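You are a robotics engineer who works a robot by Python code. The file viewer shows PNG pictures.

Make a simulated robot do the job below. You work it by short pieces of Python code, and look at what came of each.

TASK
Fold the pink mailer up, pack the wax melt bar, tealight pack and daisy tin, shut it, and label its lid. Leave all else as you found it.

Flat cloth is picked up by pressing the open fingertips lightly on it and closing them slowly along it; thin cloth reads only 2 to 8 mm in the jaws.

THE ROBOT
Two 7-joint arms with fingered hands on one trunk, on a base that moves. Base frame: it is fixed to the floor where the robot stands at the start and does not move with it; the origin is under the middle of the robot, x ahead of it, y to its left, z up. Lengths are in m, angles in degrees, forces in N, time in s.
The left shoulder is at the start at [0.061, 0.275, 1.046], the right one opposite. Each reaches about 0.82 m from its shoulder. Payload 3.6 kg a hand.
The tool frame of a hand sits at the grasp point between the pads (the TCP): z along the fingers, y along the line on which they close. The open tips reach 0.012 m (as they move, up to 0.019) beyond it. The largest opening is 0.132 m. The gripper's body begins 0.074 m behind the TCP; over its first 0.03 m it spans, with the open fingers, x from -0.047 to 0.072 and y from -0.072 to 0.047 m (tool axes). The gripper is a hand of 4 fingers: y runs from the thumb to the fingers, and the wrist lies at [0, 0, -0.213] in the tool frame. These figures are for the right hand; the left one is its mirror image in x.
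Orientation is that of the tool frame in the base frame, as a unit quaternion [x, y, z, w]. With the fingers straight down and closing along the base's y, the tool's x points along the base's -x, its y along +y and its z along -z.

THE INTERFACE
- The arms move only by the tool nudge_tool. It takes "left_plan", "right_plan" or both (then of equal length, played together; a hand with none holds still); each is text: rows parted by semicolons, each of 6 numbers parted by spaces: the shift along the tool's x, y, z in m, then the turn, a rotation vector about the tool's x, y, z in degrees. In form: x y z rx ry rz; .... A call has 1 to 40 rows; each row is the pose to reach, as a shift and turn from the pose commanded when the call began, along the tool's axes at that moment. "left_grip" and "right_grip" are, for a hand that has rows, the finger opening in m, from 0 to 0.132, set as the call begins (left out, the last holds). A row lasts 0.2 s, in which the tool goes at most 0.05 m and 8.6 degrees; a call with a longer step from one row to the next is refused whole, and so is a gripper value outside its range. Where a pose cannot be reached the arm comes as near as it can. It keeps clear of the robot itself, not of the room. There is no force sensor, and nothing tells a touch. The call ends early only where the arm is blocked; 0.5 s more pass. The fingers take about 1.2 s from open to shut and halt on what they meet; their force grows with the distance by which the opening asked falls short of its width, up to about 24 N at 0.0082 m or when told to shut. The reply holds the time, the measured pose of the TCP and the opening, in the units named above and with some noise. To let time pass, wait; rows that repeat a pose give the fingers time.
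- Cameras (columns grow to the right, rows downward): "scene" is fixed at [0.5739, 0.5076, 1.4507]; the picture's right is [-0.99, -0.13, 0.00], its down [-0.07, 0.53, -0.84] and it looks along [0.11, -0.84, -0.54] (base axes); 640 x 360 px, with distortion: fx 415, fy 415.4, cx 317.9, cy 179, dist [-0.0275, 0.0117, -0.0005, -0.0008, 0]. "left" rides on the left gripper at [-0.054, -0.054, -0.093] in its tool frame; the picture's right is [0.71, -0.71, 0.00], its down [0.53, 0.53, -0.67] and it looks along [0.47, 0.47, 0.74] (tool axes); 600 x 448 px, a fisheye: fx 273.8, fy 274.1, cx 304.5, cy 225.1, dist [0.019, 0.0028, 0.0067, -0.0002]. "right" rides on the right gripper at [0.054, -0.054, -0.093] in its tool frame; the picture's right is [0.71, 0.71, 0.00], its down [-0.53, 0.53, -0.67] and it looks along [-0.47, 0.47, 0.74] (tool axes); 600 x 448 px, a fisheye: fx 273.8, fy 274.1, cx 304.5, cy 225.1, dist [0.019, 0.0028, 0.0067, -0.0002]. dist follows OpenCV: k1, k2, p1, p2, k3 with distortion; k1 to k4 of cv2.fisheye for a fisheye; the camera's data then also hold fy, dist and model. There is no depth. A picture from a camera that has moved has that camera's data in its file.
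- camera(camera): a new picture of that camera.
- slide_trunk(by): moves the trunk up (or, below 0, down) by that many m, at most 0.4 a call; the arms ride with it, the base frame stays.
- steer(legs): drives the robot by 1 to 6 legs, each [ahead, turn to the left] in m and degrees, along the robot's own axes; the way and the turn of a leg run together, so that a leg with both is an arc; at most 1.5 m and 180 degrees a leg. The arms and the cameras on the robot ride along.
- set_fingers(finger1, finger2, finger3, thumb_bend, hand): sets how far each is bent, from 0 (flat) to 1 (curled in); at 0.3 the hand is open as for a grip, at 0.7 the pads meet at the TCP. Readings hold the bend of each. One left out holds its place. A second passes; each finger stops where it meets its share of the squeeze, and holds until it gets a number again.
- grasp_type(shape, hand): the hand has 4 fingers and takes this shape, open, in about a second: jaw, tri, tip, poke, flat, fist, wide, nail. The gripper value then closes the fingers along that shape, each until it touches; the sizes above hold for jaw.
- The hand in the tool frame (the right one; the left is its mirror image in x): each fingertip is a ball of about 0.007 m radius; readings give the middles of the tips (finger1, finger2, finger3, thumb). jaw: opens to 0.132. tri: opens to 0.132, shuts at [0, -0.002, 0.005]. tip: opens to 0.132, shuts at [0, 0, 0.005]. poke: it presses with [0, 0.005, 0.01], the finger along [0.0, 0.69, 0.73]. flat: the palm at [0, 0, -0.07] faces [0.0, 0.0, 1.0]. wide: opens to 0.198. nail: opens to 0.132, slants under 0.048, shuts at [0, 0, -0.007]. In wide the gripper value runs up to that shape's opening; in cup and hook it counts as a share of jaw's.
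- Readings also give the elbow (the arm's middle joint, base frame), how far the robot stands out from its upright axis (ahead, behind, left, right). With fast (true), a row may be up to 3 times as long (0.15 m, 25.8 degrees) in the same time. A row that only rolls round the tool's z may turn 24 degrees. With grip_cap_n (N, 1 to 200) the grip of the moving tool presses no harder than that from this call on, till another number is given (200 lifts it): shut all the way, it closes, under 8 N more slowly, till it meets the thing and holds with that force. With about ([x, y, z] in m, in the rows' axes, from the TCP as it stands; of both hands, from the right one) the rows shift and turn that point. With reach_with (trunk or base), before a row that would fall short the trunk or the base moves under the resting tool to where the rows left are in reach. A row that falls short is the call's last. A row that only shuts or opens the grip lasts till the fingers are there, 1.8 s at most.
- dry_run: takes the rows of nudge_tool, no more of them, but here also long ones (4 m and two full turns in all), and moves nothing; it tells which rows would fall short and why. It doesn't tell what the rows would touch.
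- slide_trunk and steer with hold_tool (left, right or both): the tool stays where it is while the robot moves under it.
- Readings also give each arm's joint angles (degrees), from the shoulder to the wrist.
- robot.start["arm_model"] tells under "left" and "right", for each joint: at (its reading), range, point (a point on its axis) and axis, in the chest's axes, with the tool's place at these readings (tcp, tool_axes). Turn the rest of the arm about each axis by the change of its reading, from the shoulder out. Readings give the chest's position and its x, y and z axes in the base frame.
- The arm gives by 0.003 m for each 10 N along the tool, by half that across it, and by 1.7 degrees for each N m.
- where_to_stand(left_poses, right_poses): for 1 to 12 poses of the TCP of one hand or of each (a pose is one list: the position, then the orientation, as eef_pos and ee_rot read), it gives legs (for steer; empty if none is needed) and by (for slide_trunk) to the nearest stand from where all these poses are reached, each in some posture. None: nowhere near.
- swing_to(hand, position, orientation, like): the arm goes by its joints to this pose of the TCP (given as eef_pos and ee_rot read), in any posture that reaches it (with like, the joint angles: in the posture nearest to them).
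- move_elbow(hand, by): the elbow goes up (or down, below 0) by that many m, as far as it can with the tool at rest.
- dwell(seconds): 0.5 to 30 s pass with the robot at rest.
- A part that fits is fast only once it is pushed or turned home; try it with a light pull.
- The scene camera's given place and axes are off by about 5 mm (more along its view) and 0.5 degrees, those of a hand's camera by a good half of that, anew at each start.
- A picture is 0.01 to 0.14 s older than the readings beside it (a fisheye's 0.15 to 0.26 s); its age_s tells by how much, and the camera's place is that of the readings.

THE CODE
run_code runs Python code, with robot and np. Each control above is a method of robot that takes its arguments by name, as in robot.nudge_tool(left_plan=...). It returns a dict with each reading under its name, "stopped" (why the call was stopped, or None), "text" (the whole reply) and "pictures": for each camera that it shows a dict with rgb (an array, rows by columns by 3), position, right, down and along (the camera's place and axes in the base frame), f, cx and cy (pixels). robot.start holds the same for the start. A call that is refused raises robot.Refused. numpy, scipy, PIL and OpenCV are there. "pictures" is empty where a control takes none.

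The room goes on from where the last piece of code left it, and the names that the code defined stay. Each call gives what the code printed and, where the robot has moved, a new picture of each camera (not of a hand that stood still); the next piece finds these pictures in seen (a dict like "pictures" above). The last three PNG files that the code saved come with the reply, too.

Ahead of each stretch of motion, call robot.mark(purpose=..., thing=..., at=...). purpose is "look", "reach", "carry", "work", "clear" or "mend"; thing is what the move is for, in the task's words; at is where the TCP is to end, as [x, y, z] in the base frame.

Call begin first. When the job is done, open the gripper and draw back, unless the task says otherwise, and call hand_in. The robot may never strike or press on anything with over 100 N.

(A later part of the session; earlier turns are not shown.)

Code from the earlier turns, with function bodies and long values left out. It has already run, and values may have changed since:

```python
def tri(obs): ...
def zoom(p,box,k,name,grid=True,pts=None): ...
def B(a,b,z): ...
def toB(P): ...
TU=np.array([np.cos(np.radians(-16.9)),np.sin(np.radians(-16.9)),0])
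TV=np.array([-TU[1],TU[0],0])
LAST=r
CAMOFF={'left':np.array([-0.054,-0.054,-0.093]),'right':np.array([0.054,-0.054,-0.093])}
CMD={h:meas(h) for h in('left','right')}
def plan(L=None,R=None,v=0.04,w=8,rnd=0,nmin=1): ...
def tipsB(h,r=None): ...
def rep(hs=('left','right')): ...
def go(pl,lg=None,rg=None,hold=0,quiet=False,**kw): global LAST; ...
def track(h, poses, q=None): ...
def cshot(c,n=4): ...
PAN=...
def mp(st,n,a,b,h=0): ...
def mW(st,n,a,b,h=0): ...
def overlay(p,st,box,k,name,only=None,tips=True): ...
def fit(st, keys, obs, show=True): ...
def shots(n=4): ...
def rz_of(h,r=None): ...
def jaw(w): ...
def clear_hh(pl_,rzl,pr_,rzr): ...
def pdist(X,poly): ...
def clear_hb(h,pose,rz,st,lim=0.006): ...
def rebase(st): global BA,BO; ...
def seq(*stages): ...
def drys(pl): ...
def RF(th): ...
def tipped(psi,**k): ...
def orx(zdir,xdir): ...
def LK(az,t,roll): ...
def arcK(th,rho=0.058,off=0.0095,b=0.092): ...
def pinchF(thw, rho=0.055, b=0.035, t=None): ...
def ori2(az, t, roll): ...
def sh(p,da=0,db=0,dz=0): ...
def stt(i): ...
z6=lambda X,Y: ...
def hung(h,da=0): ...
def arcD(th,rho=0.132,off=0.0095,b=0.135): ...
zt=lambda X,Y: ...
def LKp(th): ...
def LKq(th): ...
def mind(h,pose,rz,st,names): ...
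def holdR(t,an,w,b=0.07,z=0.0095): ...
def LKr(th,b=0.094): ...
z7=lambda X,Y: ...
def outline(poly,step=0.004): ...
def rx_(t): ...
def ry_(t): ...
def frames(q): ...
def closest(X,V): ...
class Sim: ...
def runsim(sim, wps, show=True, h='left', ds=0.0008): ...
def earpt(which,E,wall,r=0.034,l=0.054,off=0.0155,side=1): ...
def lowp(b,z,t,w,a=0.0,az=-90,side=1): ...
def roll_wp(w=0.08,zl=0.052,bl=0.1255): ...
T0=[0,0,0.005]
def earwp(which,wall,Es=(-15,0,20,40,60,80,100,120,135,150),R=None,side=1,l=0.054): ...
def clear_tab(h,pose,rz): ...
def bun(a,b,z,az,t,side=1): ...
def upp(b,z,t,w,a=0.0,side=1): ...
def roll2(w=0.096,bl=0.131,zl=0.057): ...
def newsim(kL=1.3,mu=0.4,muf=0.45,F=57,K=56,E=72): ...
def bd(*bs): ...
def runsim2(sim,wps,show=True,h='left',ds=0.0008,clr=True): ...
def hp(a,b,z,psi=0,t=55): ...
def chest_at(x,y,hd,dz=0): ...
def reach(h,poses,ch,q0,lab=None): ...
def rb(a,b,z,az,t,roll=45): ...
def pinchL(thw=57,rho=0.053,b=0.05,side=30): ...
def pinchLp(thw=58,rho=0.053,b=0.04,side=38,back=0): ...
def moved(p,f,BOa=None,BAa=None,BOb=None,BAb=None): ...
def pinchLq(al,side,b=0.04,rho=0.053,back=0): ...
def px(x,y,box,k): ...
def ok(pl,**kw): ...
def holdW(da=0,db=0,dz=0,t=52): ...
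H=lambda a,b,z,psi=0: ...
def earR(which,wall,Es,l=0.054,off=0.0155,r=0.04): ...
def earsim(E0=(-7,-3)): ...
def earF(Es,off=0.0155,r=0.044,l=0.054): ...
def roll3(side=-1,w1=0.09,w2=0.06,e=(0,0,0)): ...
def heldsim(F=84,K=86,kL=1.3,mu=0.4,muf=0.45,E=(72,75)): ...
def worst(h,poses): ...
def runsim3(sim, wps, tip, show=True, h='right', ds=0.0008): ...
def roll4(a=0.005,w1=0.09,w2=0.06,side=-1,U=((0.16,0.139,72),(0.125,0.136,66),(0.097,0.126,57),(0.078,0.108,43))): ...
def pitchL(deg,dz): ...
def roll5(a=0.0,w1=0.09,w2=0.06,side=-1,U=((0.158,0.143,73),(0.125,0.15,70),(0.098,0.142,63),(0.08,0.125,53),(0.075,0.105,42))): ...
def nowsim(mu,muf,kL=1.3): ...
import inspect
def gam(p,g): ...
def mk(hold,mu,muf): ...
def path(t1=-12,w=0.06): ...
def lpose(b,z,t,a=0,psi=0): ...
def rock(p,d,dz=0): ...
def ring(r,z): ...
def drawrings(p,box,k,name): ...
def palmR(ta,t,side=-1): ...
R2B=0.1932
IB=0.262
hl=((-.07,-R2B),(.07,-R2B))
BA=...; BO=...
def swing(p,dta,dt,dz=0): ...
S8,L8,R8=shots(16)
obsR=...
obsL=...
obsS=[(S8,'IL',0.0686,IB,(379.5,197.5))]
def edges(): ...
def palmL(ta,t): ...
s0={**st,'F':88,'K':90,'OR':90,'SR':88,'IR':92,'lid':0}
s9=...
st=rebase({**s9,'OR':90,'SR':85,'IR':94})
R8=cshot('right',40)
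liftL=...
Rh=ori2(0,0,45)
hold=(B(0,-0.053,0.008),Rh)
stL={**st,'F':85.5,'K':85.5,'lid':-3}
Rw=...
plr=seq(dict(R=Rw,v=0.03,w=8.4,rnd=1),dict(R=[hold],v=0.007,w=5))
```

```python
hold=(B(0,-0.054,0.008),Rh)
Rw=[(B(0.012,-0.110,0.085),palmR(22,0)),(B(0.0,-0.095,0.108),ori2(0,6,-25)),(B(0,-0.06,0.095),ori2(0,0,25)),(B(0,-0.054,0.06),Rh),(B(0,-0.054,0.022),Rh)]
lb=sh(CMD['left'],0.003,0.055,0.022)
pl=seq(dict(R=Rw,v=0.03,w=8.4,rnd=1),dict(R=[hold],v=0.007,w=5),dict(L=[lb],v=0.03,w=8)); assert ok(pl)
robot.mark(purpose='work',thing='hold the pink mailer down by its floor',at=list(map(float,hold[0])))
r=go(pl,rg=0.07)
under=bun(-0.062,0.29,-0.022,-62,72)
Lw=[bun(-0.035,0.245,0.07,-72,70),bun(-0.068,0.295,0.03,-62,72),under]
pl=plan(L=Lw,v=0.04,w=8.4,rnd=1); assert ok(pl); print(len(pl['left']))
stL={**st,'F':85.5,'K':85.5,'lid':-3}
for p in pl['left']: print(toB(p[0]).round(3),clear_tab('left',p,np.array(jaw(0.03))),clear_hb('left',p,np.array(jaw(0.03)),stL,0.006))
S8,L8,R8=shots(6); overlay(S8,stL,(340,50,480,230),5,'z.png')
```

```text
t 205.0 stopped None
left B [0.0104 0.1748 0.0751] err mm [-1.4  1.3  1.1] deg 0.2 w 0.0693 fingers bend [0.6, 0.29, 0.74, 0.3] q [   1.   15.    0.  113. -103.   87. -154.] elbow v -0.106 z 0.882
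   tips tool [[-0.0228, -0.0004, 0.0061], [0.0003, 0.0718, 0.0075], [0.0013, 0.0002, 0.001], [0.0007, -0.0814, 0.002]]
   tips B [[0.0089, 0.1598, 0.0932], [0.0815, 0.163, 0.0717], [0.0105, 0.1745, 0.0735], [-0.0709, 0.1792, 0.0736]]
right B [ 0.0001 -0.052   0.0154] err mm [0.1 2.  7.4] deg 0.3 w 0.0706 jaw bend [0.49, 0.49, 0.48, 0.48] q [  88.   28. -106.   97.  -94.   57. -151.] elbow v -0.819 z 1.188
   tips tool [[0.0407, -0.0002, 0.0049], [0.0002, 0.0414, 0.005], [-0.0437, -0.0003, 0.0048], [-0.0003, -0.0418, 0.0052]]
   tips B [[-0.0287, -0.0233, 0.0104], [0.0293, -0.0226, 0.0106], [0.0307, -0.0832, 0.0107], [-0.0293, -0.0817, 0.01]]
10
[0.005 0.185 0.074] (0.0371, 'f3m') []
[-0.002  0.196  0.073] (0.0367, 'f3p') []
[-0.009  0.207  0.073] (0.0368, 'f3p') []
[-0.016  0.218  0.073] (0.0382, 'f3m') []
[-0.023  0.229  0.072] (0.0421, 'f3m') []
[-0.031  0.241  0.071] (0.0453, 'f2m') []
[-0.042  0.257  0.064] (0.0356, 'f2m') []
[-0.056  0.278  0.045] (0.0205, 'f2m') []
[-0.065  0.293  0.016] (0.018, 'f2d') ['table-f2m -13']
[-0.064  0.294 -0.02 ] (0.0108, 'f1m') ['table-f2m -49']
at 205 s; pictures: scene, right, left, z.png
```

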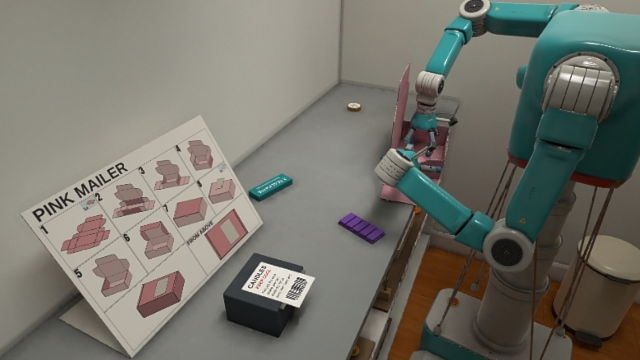

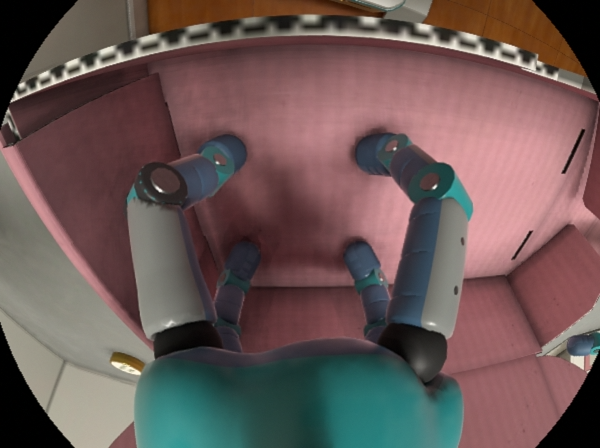

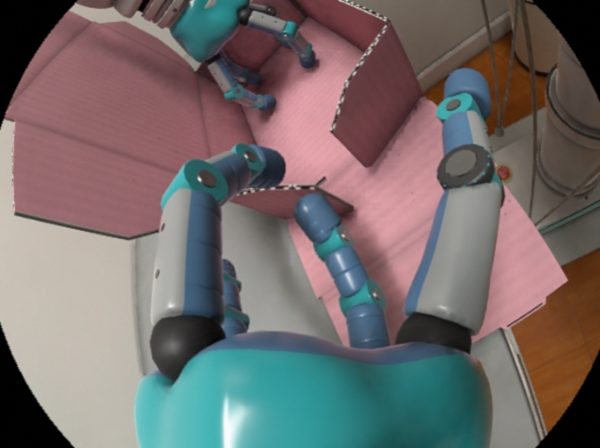

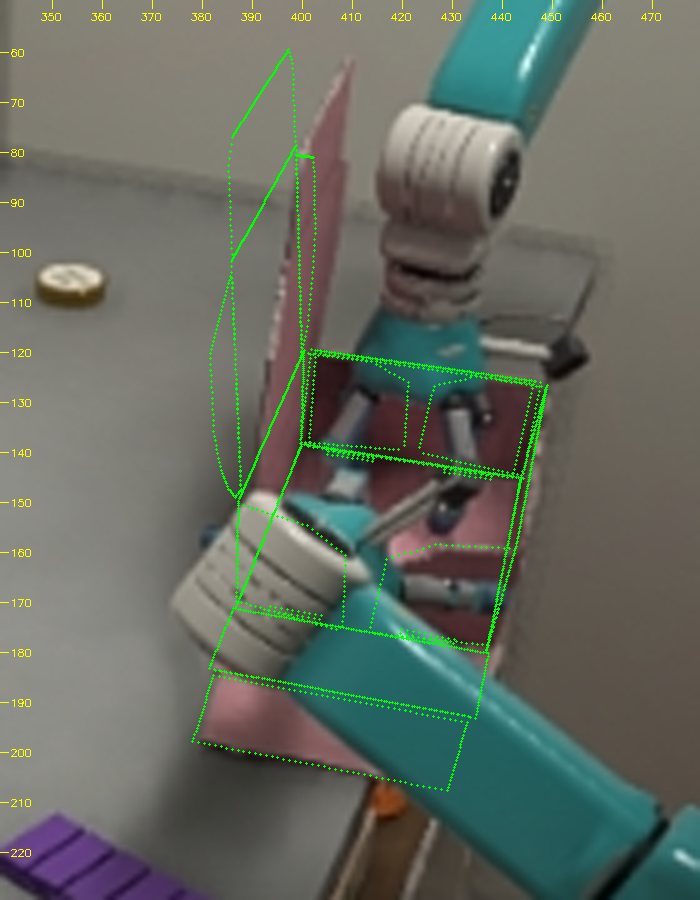

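```python
S8,L8,R8=shots(12)
zoom(gam(S8,0.7),(370,55,430,160),9,'z.png'); zoom(gam(L8,0.7),(0,0,600,448),2,'l.png'); zoom(gam(R8,0.7),(400,60,600,448),2,'r.png')
```

```text
at 205 s; pictures: z.png, l.png, r.png
```

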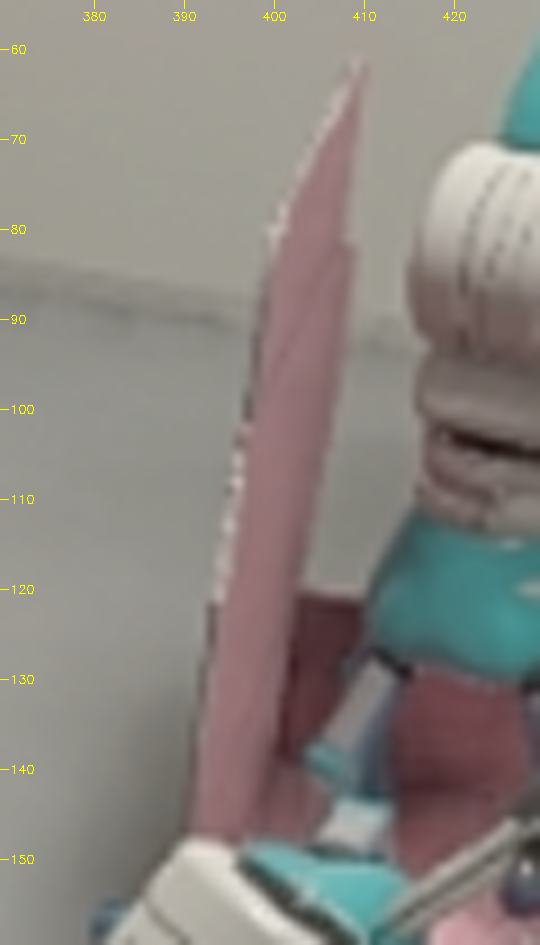

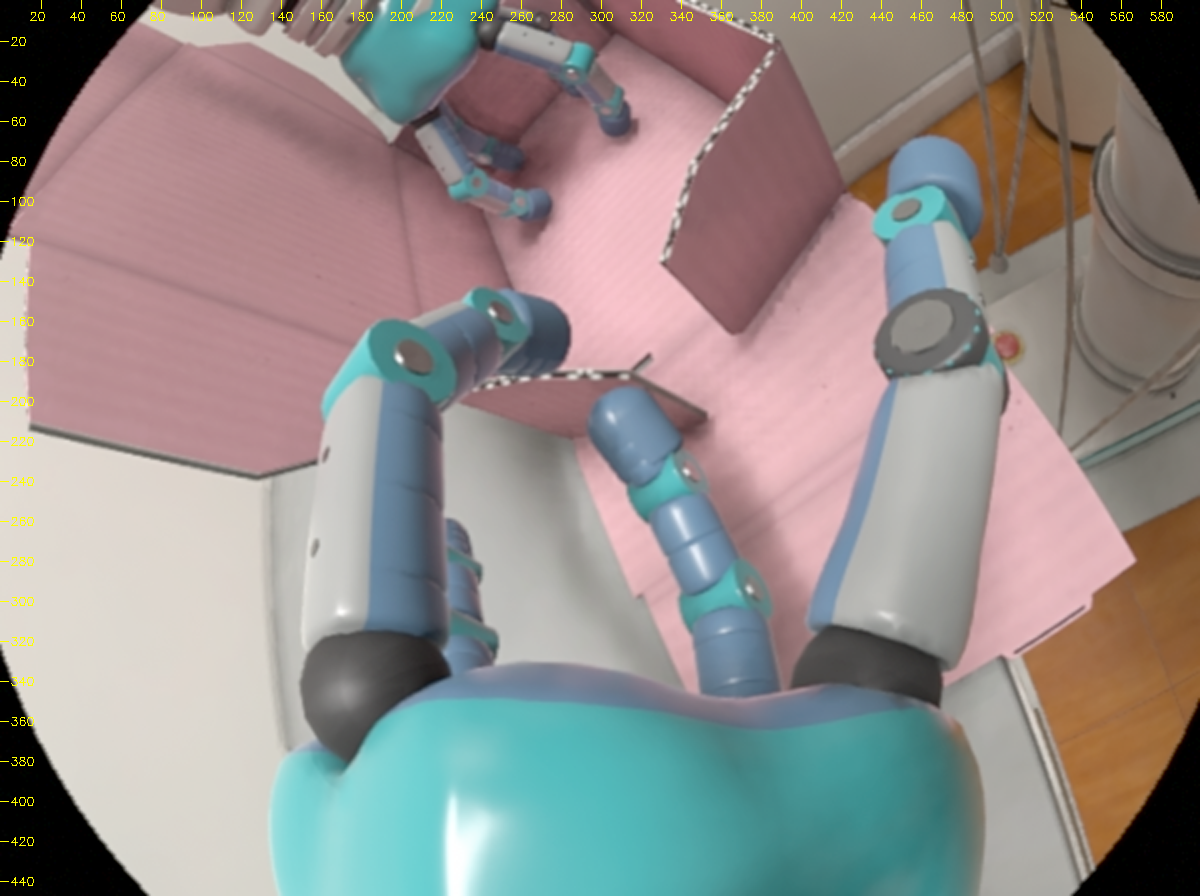

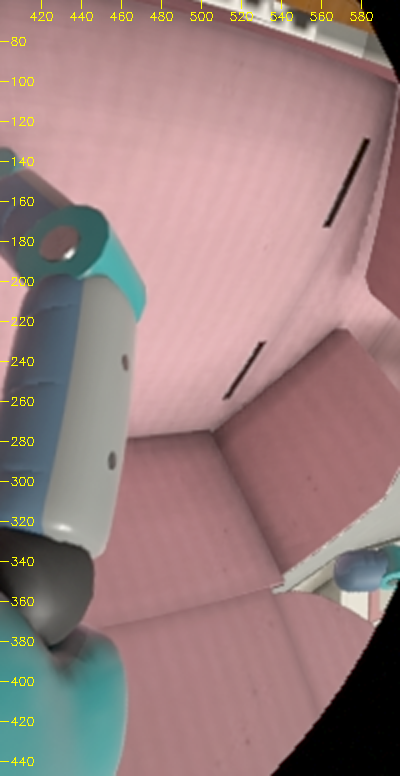

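```python
import inspect, time
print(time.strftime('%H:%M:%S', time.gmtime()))
S8,L8,R8=shots(3)
print(st)
print(BO,BA)
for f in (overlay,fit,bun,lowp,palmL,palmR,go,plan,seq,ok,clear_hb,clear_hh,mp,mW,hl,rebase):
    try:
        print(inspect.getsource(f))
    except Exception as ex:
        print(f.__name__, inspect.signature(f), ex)
overlay(S8,st,(340,50,480,230),5,'a.png')
overlay(L8,st,(0,0,600,448),2,'b.png')
overlay(R8,st,(0,0,600,448),2,'c.png')
```

```text
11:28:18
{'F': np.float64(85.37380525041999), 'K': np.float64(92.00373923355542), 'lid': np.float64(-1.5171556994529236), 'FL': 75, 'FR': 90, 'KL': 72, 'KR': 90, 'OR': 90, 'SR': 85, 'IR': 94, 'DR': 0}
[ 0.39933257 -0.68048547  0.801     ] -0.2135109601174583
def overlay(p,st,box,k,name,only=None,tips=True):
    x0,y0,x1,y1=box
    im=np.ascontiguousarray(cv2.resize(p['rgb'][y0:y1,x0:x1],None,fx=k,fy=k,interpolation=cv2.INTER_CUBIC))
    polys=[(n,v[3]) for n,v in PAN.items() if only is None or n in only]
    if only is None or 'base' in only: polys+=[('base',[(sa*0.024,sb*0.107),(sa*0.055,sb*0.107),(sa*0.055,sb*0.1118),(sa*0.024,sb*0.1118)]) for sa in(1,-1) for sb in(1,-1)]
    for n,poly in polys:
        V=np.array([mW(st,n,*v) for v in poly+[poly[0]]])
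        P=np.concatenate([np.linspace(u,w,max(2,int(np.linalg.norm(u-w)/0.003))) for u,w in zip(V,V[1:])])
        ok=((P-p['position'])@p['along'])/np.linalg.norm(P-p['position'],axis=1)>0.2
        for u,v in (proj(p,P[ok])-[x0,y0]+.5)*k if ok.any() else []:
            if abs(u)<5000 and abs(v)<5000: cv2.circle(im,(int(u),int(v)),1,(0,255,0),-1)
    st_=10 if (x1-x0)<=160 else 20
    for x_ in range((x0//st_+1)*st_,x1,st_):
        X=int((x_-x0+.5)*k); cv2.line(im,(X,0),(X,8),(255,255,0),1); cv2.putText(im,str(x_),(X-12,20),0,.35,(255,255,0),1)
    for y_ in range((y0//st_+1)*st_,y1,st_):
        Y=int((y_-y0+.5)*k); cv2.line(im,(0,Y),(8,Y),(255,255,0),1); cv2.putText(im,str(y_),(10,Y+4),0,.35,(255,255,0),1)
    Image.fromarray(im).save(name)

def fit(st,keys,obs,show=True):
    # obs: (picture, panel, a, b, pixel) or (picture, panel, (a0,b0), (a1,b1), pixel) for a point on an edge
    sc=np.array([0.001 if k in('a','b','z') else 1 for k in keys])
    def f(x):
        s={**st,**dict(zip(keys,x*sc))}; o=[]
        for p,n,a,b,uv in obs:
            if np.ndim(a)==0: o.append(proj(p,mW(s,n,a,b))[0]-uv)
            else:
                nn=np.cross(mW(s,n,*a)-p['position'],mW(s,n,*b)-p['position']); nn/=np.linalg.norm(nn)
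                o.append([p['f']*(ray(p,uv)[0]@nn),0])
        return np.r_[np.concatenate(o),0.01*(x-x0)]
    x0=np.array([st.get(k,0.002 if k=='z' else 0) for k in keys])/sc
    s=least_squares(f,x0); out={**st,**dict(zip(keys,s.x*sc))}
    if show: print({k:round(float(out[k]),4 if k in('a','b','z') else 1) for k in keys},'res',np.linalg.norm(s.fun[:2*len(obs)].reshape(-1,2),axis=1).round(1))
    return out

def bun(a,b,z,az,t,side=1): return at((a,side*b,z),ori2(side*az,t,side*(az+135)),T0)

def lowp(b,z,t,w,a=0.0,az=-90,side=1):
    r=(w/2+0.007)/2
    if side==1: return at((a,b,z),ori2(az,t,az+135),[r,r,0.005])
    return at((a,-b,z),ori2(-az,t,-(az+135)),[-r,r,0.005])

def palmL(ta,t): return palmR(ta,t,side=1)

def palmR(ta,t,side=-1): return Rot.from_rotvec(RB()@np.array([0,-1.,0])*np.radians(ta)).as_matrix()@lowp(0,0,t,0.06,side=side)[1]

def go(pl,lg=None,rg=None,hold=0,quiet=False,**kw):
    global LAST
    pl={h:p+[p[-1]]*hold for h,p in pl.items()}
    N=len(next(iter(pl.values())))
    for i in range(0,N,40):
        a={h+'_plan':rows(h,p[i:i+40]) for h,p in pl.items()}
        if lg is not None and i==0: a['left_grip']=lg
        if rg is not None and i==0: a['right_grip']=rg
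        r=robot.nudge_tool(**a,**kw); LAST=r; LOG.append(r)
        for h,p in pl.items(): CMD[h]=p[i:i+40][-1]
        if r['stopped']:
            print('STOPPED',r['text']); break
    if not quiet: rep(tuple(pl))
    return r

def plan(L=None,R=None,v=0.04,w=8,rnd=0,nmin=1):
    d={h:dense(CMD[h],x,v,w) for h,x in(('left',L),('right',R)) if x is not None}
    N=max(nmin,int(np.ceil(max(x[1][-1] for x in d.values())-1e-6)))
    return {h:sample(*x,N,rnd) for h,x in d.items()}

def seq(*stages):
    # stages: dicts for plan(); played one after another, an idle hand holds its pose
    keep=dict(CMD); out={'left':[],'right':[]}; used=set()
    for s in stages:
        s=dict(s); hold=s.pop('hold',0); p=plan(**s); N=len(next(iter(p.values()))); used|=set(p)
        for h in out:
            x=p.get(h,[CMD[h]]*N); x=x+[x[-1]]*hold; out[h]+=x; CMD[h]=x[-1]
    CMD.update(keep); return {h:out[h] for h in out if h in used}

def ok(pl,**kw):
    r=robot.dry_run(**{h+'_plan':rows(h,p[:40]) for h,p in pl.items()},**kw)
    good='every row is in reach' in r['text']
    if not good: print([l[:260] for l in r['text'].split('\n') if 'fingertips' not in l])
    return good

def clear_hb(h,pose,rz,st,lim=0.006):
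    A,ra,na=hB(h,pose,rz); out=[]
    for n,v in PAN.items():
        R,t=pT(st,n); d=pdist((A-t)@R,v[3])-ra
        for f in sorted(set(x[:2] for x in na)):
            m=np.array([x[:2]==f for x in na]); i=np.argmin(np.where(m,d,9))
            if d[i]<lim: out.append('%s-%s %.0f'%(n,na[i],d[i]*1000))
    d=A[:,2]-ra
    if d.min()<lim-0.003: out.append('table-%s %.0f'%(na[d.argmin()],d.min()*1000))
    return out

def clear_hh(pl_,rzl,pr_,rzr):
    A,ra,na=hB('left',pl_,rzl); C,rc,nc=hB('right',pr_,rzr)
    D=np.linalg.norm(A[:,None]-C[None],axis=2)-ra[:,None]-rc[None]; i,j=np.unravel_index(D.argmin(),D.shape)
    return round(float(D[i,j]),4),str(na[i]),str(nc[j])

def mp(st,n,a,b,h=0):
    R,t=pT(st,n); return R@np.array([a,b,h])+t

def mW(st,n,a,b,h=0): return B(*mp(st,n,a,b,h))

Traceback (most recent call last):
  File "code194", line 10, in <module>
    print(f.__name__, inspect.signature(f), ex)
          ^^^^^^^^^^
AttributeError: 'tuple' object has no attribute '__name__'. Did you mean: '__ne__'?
at 205 s; pictures: none, as the robot has not moved
```

```python
print(PAN)
overlay(S8,st,(340,50,480,230),5,'a.png')
overlay(L8,st,(0,0,600,448),2,'b.png')
overlay(R8,st,(0,0,600,448),2,'c.png')
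```

```text
{'base': (None, None, None, [(0.0742, 0.1163), (0.0742, -0.1163), (-0.0742, -0.1163), (-0.0742, 0.1163)]), 'F': ('base', (-0.0742, 0), (0, 1), [(-0.0742, 0.1128), (-0.1453, 0.1128), (-0.1453, -0.1128), (-0.0742, -0.1128)]), 'K': ('base', (0.0742, 0), (0, -1), [(0.0742, 0.1128), (0.1453, 0.1128), (0.1453, -0.1128), (0.0742, -0.1128)]), 'FL': ('F', (0, 0.1128), (1, 0), [(-0.0775, 0.1128), (-0.0775, 0.179), (-0.081, 0.1829), (-0.1278, 0.1829), (-0.1407, 0.158), (-0.1435, 0.1128)]), 'FR': ('F', (0, -0.1128), (-1, 0), [(-0.0775, -0.1128), (-0.0775, -0.179), (-0.081, -0.1829), (-0.1278, -0.1829), (-0.1407, -0.158), (-0.1435, -0.1128)]), 'KL': ('K', (0, 0.1128), (1, 0), [(0.0775, 0.1128), (0.0775, 0.179), (0.081, 0.1829), (0.1278, 0.1829), (0.1407, 0.158), (0.1435, 0.1128)]), 'KR': ('K', (0, -0.1128), (-1, 0), [(0.0775, -0.1128), (0.0775, -0.179), (0.081, -0.1829), (0.1278, -0.1829), (0.1407, -0.158), (0.1435, -0.1128)]), 'lid': ('K', (0.1453, 0), (0, -1), [(0.1453, 0.104), (0.2895, 0.104), (0.2895, -0.104), (0.1453, -0.104)]), 'T': ('lid', (0.2895, 0), (0, -1), [(0.2895, 0.101), (0.343, 0.1), (0.355, 0.088), (0.355, -0.088), (0.343, -0.1), (0.2895, -0.101)]), 'DL': ('lid', (0, 0.104), (1, 0), [(0.148, 0.104), (0.152, 0.121), (0.165, 0.137), (0.185, 0.154), (0.212, 0.167), (0.2613, 0.167), (0.283, 0.104)]), 'DR': ('lid', (0, -0.104), (-1, 0), [(0.148, -0.104), (0.152, -0.121), (0.165, -0.137), (0.185, -0.154), (0.212, -0.167), (0.2613, -0.167), (0.283, -0.104)]), 'OL': ('base', (0, 0.1163), (1, 0), [(0.0755, 0.1163), (0.0755, 0.1872), (-0.0755, 0.1872), (-0.0755, 0.1163)]), 'SL': ('OL', (0, 0.1872), (1, 0), [(0.0715, 0.1872), (0.0715, 0.1932), (-0.0715, 0.1932), (-0.0715, 0.1872)]), 'IL': ('SL', (0, 0.1932), (1, 0), [(0.0715, 0.1932), (0.0686, 0.262), (-0.0686, 0.262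), (-0.0715, 0.1932)]), 'OR': ('base', (0, -0.1163), (-1, 0), [(0.0755, -0.1163), (0.0755, -0.1872), (-0.0755, -0.1872), (-0.0755, -0.1163)]), 'SR': ('OR', (0, -0.1872), (-1, 0), [(0.0715, -0.1872), (0.0715, -0.1932), (-0.0715, -0.1932), (-0.0715, -0.1872)]), 'IR': ('SR', (0, -0.1932), (-1, 0), [(0.0715, -0.1932), (0.0686, -0.262), (-0.0686, -0.262), (-0.0715, -0.1932)])}
at 205 s; pictures: a.png, b.png, c.png
```

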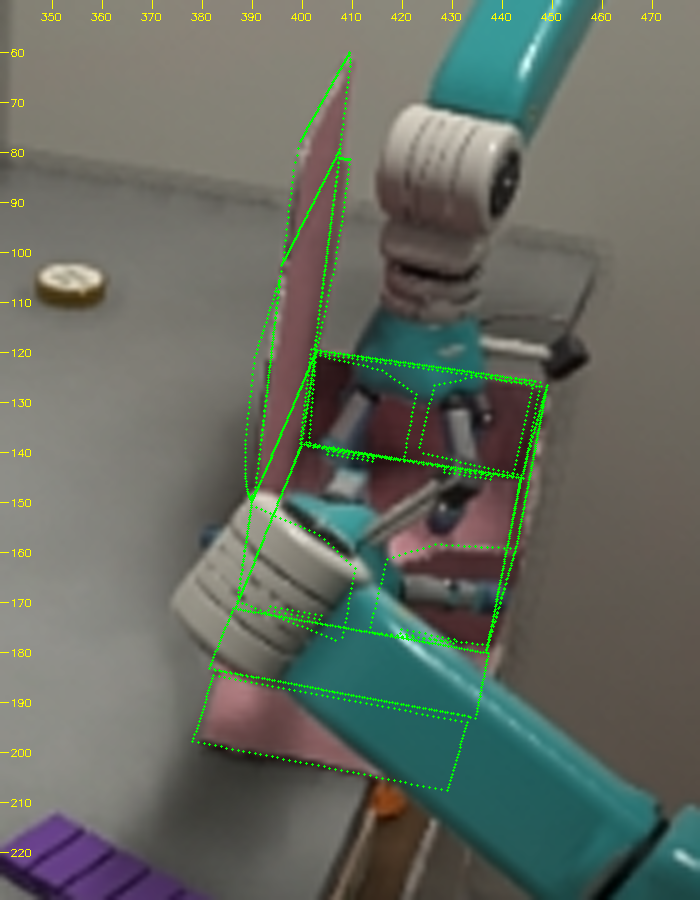

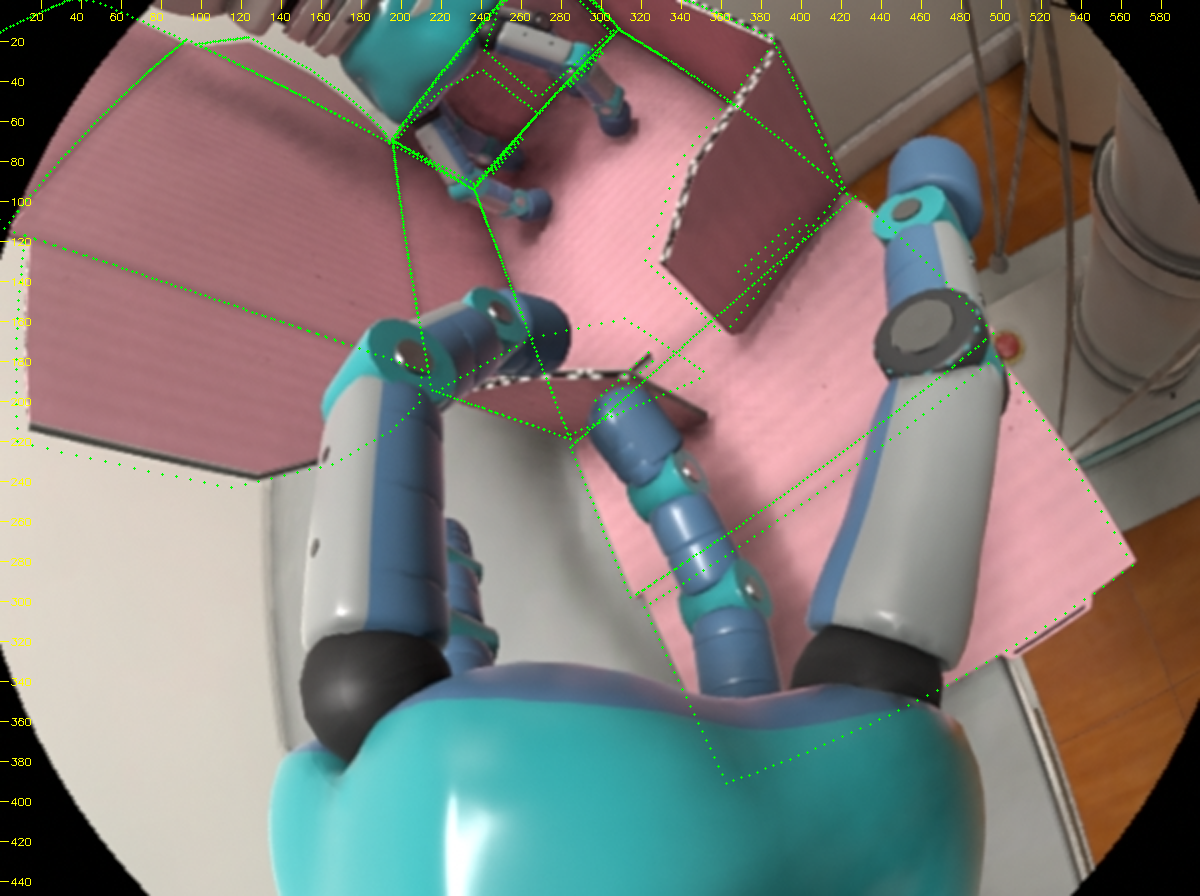

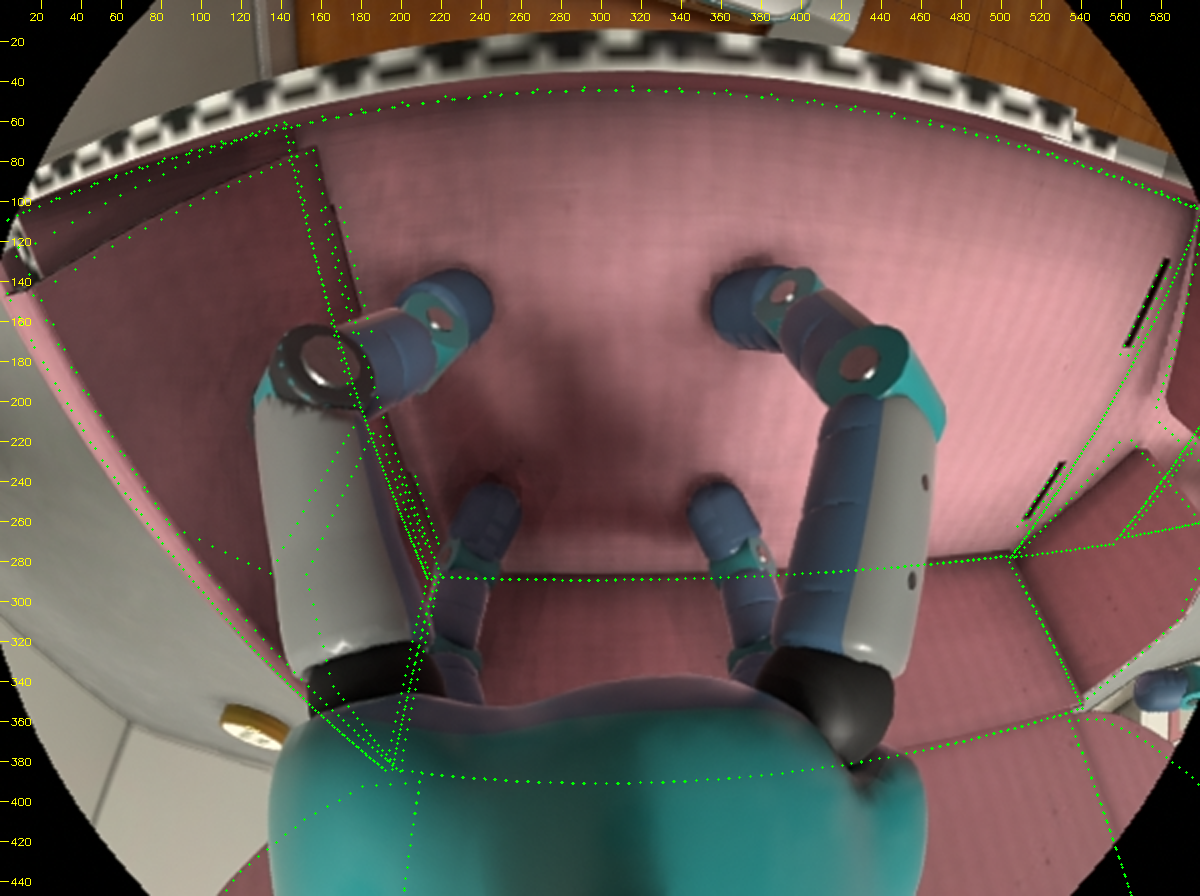

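```python
obs=[(L8,'DL',0.2613,0.167,(15,213)),(L8,'DL',0.212,0.167,(130,238)),(L8,'IL',-0.0686,0.262,(568,280)),(L8,'OL',0.0755,0.1872,(318,298)),
     (S8,'DL',(0.212,0.167),(0.2613,0.167),(393,122)),(S8,'DL',(0.212,0.167),(0.2613,0.167),(391.5,140))]
for keys in (['DL'],['K','DL'],['lid','DL']):
    s=fit(st,keys,obs)
    print([mp(s,'DL',*v).round(4) for v in PAN['DL'][3]])
X,res=tri([(L8,(15,213)),(S8,(393.5,118))]); print(toB(X),res)
zoom(S8,(375,50,425,170),8,'a.png')
zoom(L8,(0,0,300,260),4,'b.png')
```

```text
{'DL': 5.3} res [ 7.  11.8  3.3  3.2  0.4  1. ]
[array([0.0717, 0.104 , 0.0758]), array([0.0701, 0.1209, 0.0797]), array([0.0685, 0.1369, 0.0927]), array([0.0668, 0.1538, 0.1127]), array([0.0653, 0.1667, 0.1397]), array([0.0649, 0.1667, 0.189 ]), array([0.0705, 0.104 , 0.2108])]
{'K': 93.0, 'DL': 3.0} res [ 7.2 11.5  3.3  3.2  0.1  1.1]
[array([0.0704, 0.104 , 0.0757]), array([0.0694, 0.121 , 0.0797]), array([0.0682, 0.137 , 0.0926]), array([0.0668, 0.1539, 0.1126]), array([0.0654, 0.1669, 0.1396]), array([0.0641, 0.1669, 0.1889]), array([0.0668, 0.104 , 0.2107])]
{'lid': -0.8, 'DL': 4.4} res [ 7.1 11.7  3.3  3.2  0.3  1. ]
[array([0.0717, 0.104 , 0.0758]), array([0.0703, 0.1209, 0.0797]), array([0.0687, 0.1369, 0.0927]), array([0.067 , 0.1538, 0.1127]), array([0.0655, 0.1668, 0.1396]), array([0.0644, 0.1668, 0.1889]), array([0.0689, 0.104 , 0.2107])]
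[0.06725282 0.16118263 0.19122213] [0.005320892364243535, 0.005320892364243576]
at 205 s; pictures: a.png, b.png
```

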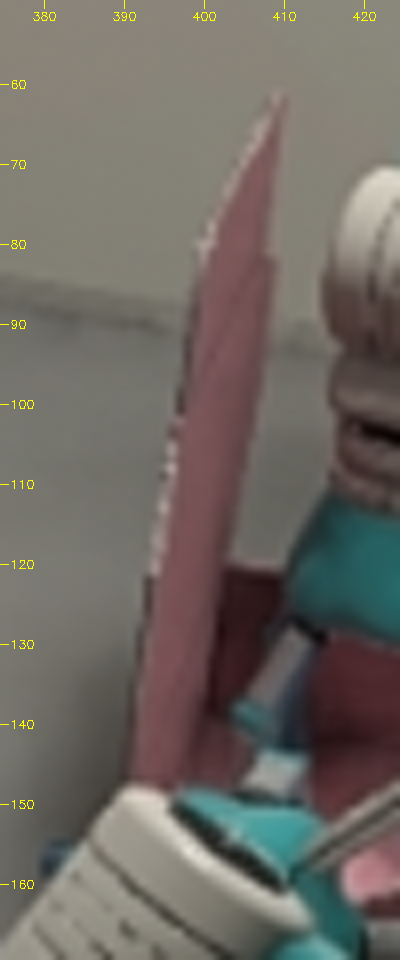

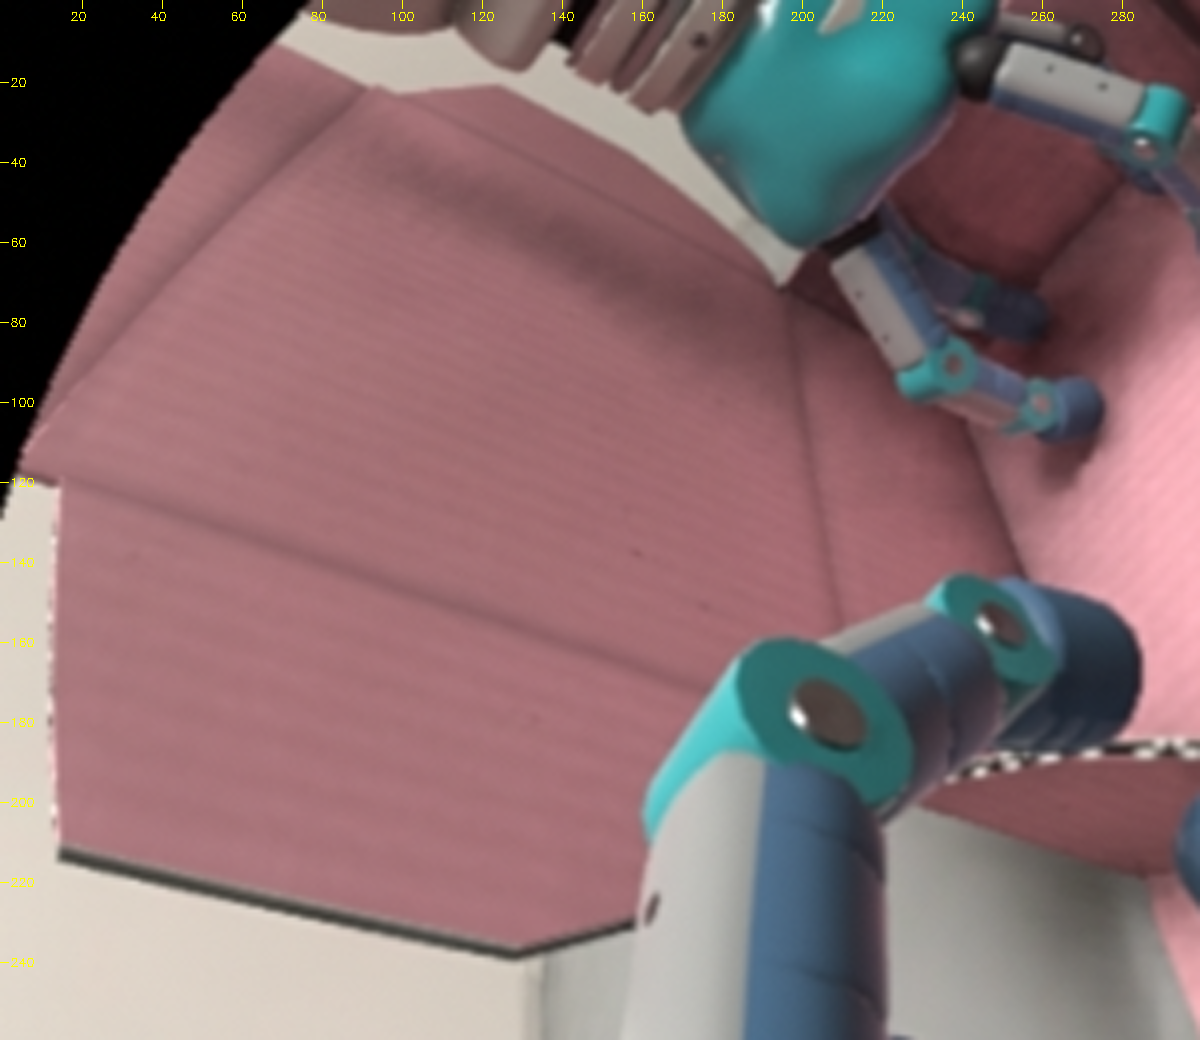

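```python
st['DL']=5.5
print([ (toB(p[0]).round(3)) for p in Lw], liftL)
print(toB(under[0]))
print(tipsB('left') if True else '')
print(T0)
w1=bun(0.005,0.195,0.085,-80,68)
w2=bun(0.035,0.140,0.132,-62,72)
w3=bun(0.072,0.128,0.135,-62,72)
pl=seq(dict(L=[w1],nmin=5),dict(L=[w2,w3],v=0.025,rnd=1))
rz0=rz_of('left')
N=len(pl['left'])
for i,p in enumerate(pl['left']):
    f=min(1,max(0,(i-0.5)/4.5)); rz=[(a[0]*(1-f)+0.007*f,a[1]*(1-f)+0.005*f) for a in rz0]
    print(i,toB(p[0]).round(3),clear_hb('left',p,rz,st),clear_hh(p,rz,CMD['right'],rz_of('right')))
print(ok(pl))
```

```text
[array([-0.036,  0.249,  0.072]), array([-0.07 ,  0.299,  0.032]), array([-0.064,  0.294, -0.02 ])] [(-0.058, 0.287, -0.022, -62, 72), (-0.055, 0.253, -0.021, -62, 72), (-0.054, 0.251, 0.0, -63, 72), (-0.05, 0.247, 0.02, -67, 72), (-0.03, 0.236, 0.035, -77, 72), (-0.008, 0.22, 0.05, -86, 73), (0, 0.2, 0.07, -90, 74), (0, 0.175, 0.087, -90, 75)]
[-0.06423247  0.29419867 -0.02045492]
[[ 0.00885066  0.15980186  0.0932251 ]
 [ 0.08148703  0.16300902  0.071729  ]
 [ 0.01052784  0.1744749   0.07350027]
 [-0.07094337  0.1792034   0.07356412]]
[0, 0, 0.005]
0 [0.011 0.177 0.076] [] (0.162, 'f1d', 'palm')
1 [0.01  0.181 0.078] [] (0.1671, 'f1d', 'palm')
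2 [0.009 0.185 0.08 ] [] (0.173, 'f1d', 'palm')
3 [0.007 0.188 0.081] [] (0.1767, 'thd', 'palm')
4 [0.006 0.192 0.083] [] (0.1812, 'thd', 'palm')
5 [0.005 0.196 0.085] [] (0.1889, 'thd', 'palm')
6 [0.004 0.2   0.087] [] (0.1922, 'thd', 'palm')
7 [0.013 0.183 0.101] [] (0.1749, 'thd', 'palm')
8 [0.021 0.166 0.115] [] (0.1584, 'thd', 'palm')
9 [0.032 0.151 0.127] [] (0.1449, 'thd', 'palm')
10 [0.049 0.14  0.134] ['DL-f1m -0', 'DL-f2m 3'] (0.1378, 'thd', 'palm')
11 [0.07  0.132 0.137] ['DL-f1d -1', 'DL-f2d -2', 'DL-f3d -5', 'DL-thd -7'] (0.1371, 'thd', 'palm')
True
at 205 s; pictures: scene
```

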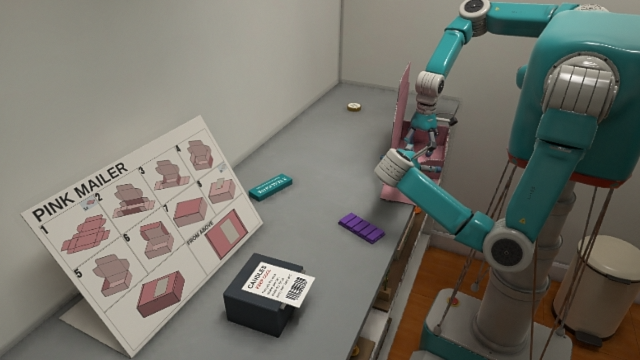

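```python
for az in (-62,-52,-45):
  for a in (0.064,0.068,0.072):
    w3=bun(a,0.128,0.135,az,72)
    print(az,a,clear_hb('left',w3,jaw(0),{**st,'K':87,'DL':4},0.004))
w2=bun(0.035,0.145,0.128,-55,72)
w3=bun(0.071,0.128,0.135,-50,72)
pl=seq(dict(L=[w1],nmin=4),dict(L=[w2,w3],v=0.022,rnd=1))
for i,p in enumerate(pl['left']):
    f=min(1,max(0,(i-0.5)/4.5)); rz=[(a[0]*(1-f)+0.007*f,a[1]*(1-f)+0.005*f) for a in rz0]
    print(i,toB(p[0]).round(3),clear_hb('left',p,rz,st))
print(ok(pl))
```

```text
-62 0.064 ['DL-f1m 2', 'DL-f2m 3']
-62 0.068 ['DL-f1m -2', 'DL-f2m -1']
-62 0.072 ['DL-f1m -6', 'DL-f2m -5']
-52 0.064 []
-52 0.068 ['DL-f1m 0', 'DL-f2d 2']
-52 0.072 ['DL-f1m -4', 'DL-f2d -2']
-45 0.064 []
-45 0.068 ['DL-f1d 1', 'DL-f2d 2']
-45 0.072 ['DL-f1d -3', 'DL-f2d -2']
0 [0.011 0.177 0.076] []
1 [0.01  0.181 0.078] []
2 [0.009 0.185 0.08 ] []
3 [0.007 0.188 0.081] []
4 [0.006 0.192 0.083] []
5 [0.005 0.196 0.085] []
6 [0.004 0.2   0.087] []
7 [0.011 0.186 0.098] []
8 [0.019 0.173 0.109] []
9 [0.026 0.16  0.12 ] []
10 [0.037 0.149 0.128] []
11 [0.051 0.14  0.133] ['DL-f1m -1', 'DL-f2d 3']
12 [0.068 0.132 0.137] ['DL-f1p -8', 'DL-f2m -9', 'DL-f3d -5', 'DL-thd -6']
True
at 205 s; pictures: scene
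```

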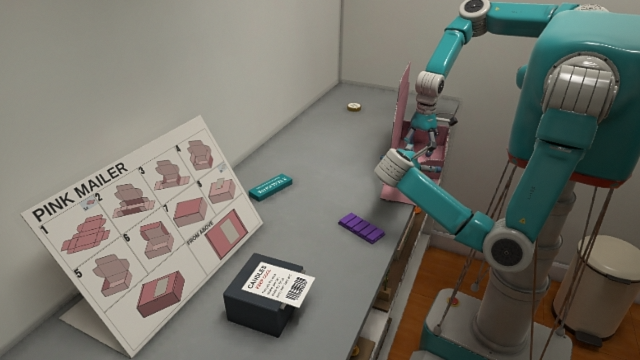

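```python
w3=bun(0.070,0.128,0.135,-50,72)
pl=seq(dict(L=[w1],nmin=4),dict(L=[w2,w3],v=0.022,rnd=1))
assert ok(pl)
robot.mark(purpose='work',thing='pink mailer: lean the lid back, clear of the left side flap',at=[float(x) for x in w3[0]])
r=go(pl,lg=0.0)
S9,L9,R9=shots(3)
overlay(S9,{**st,'K':87},(340,50,480,230),5,'a.png')
overlay(R9,{**st,'K':87},(0,0,600,448),2,'b.png')
```

```text
t 208.1 stopped None
left B [0.0684 0.1307 0.1352] err mm [ 1.5 -1.  -1.3] deg 0.3 w 0.018 jaw bend [0.7, 0.5, 0.7, 0.64] q [  -8.   -9.   -6.  130. -147.   63.  -83.] elbow v -0.229 z 0.876
   tips tool [[-0.0049, 0.0002, 0.0064], [0.0004, 0.0389, 0.0054], [0.0047, 0.0, 0.0073], [0.0001, -0.017, 0.0054]]
   tips B [[0.0758, 0.1275, 0.1364], [0.0871, 0.1508, 0.1072], [0.0697, 0.124, 0.1298], [0.0648, 0.1161, 0.1448]]
at 210 s; pictures: scene, left, a.png, b.png
```

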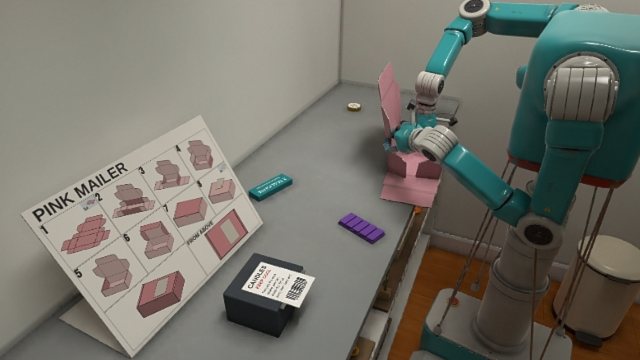

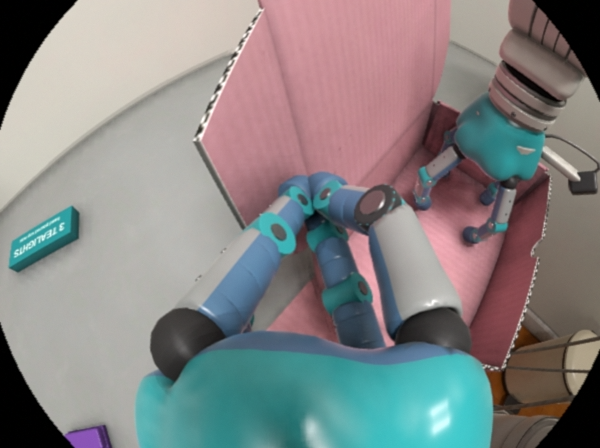

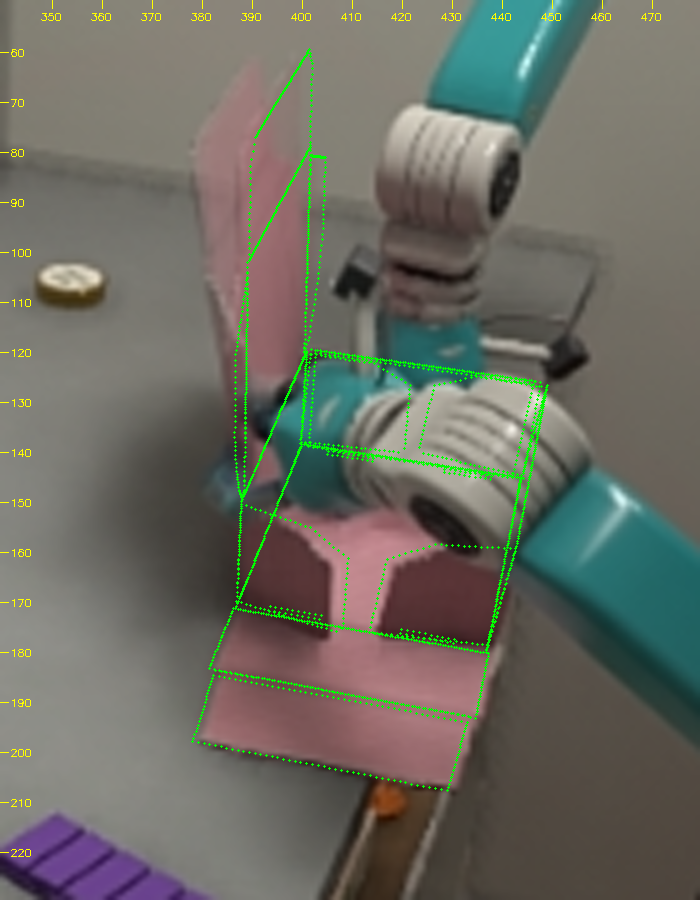

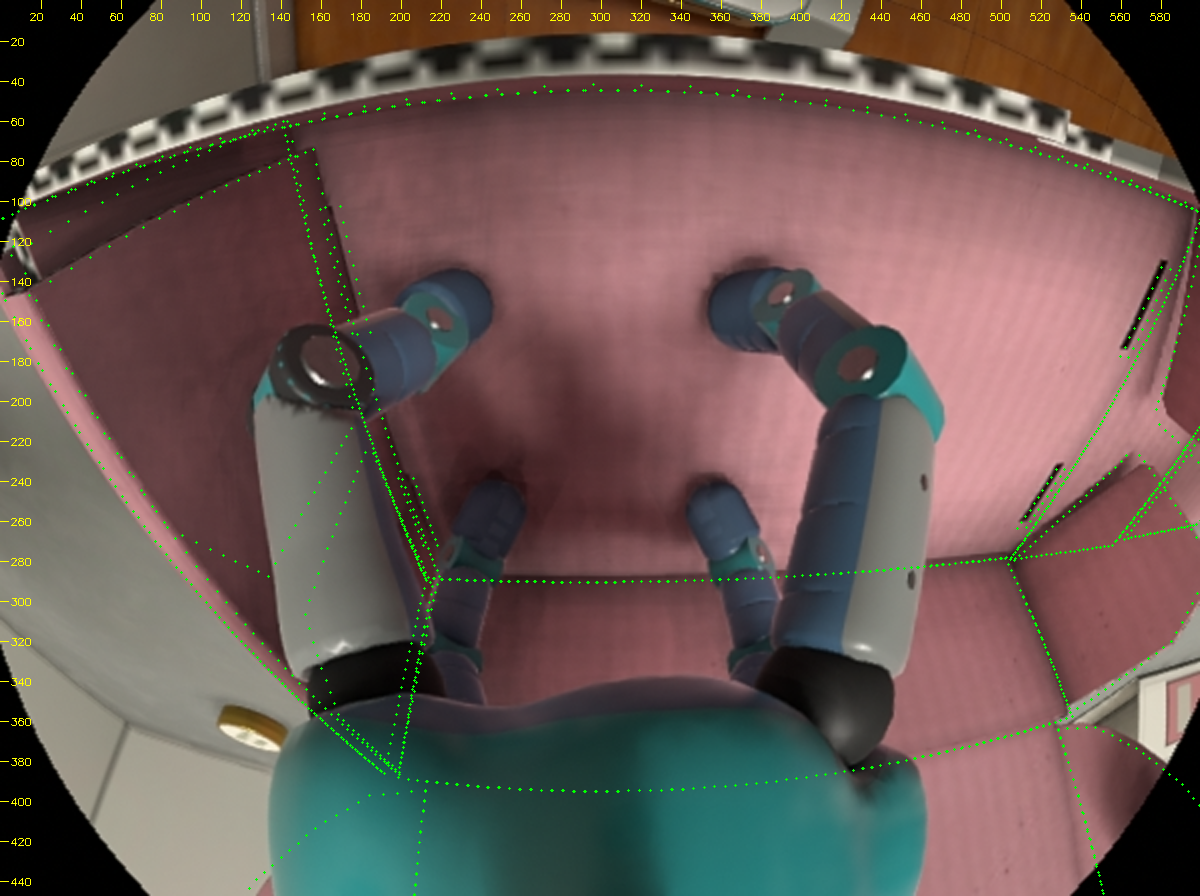

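```python
r=robot.camera(camera='left'); print(r['text'])
LAST=r if 'left_fingertips' in r else LAST
print(tipsB('left').round(4))
obs=[(S9,'T',0.355,0.088,(379,78)),(S9,'T',0.355,-0.088,(390.5,61.5)),(R9,'K',0.1453,0.1128,(533,356))]
s=fit(st,['K','lid'],obs)
overlay(L9,s,(0,0,600,448),2,'a.png')
zoom(S9,(360,50,460,180),7,'b.png')
```

```text
taken
[[0.0758 0.1275 0.1364]
 [0.0871 0.1508 0.1072]
 [0.0697 0.124  0.1298]
 [0.0648 0.1161 0.1448]]
{'K': 86.1, 'lid': -9.3} res [0.7 1.6 3. ]
at 210 s; pictures: a.png, b.png
```

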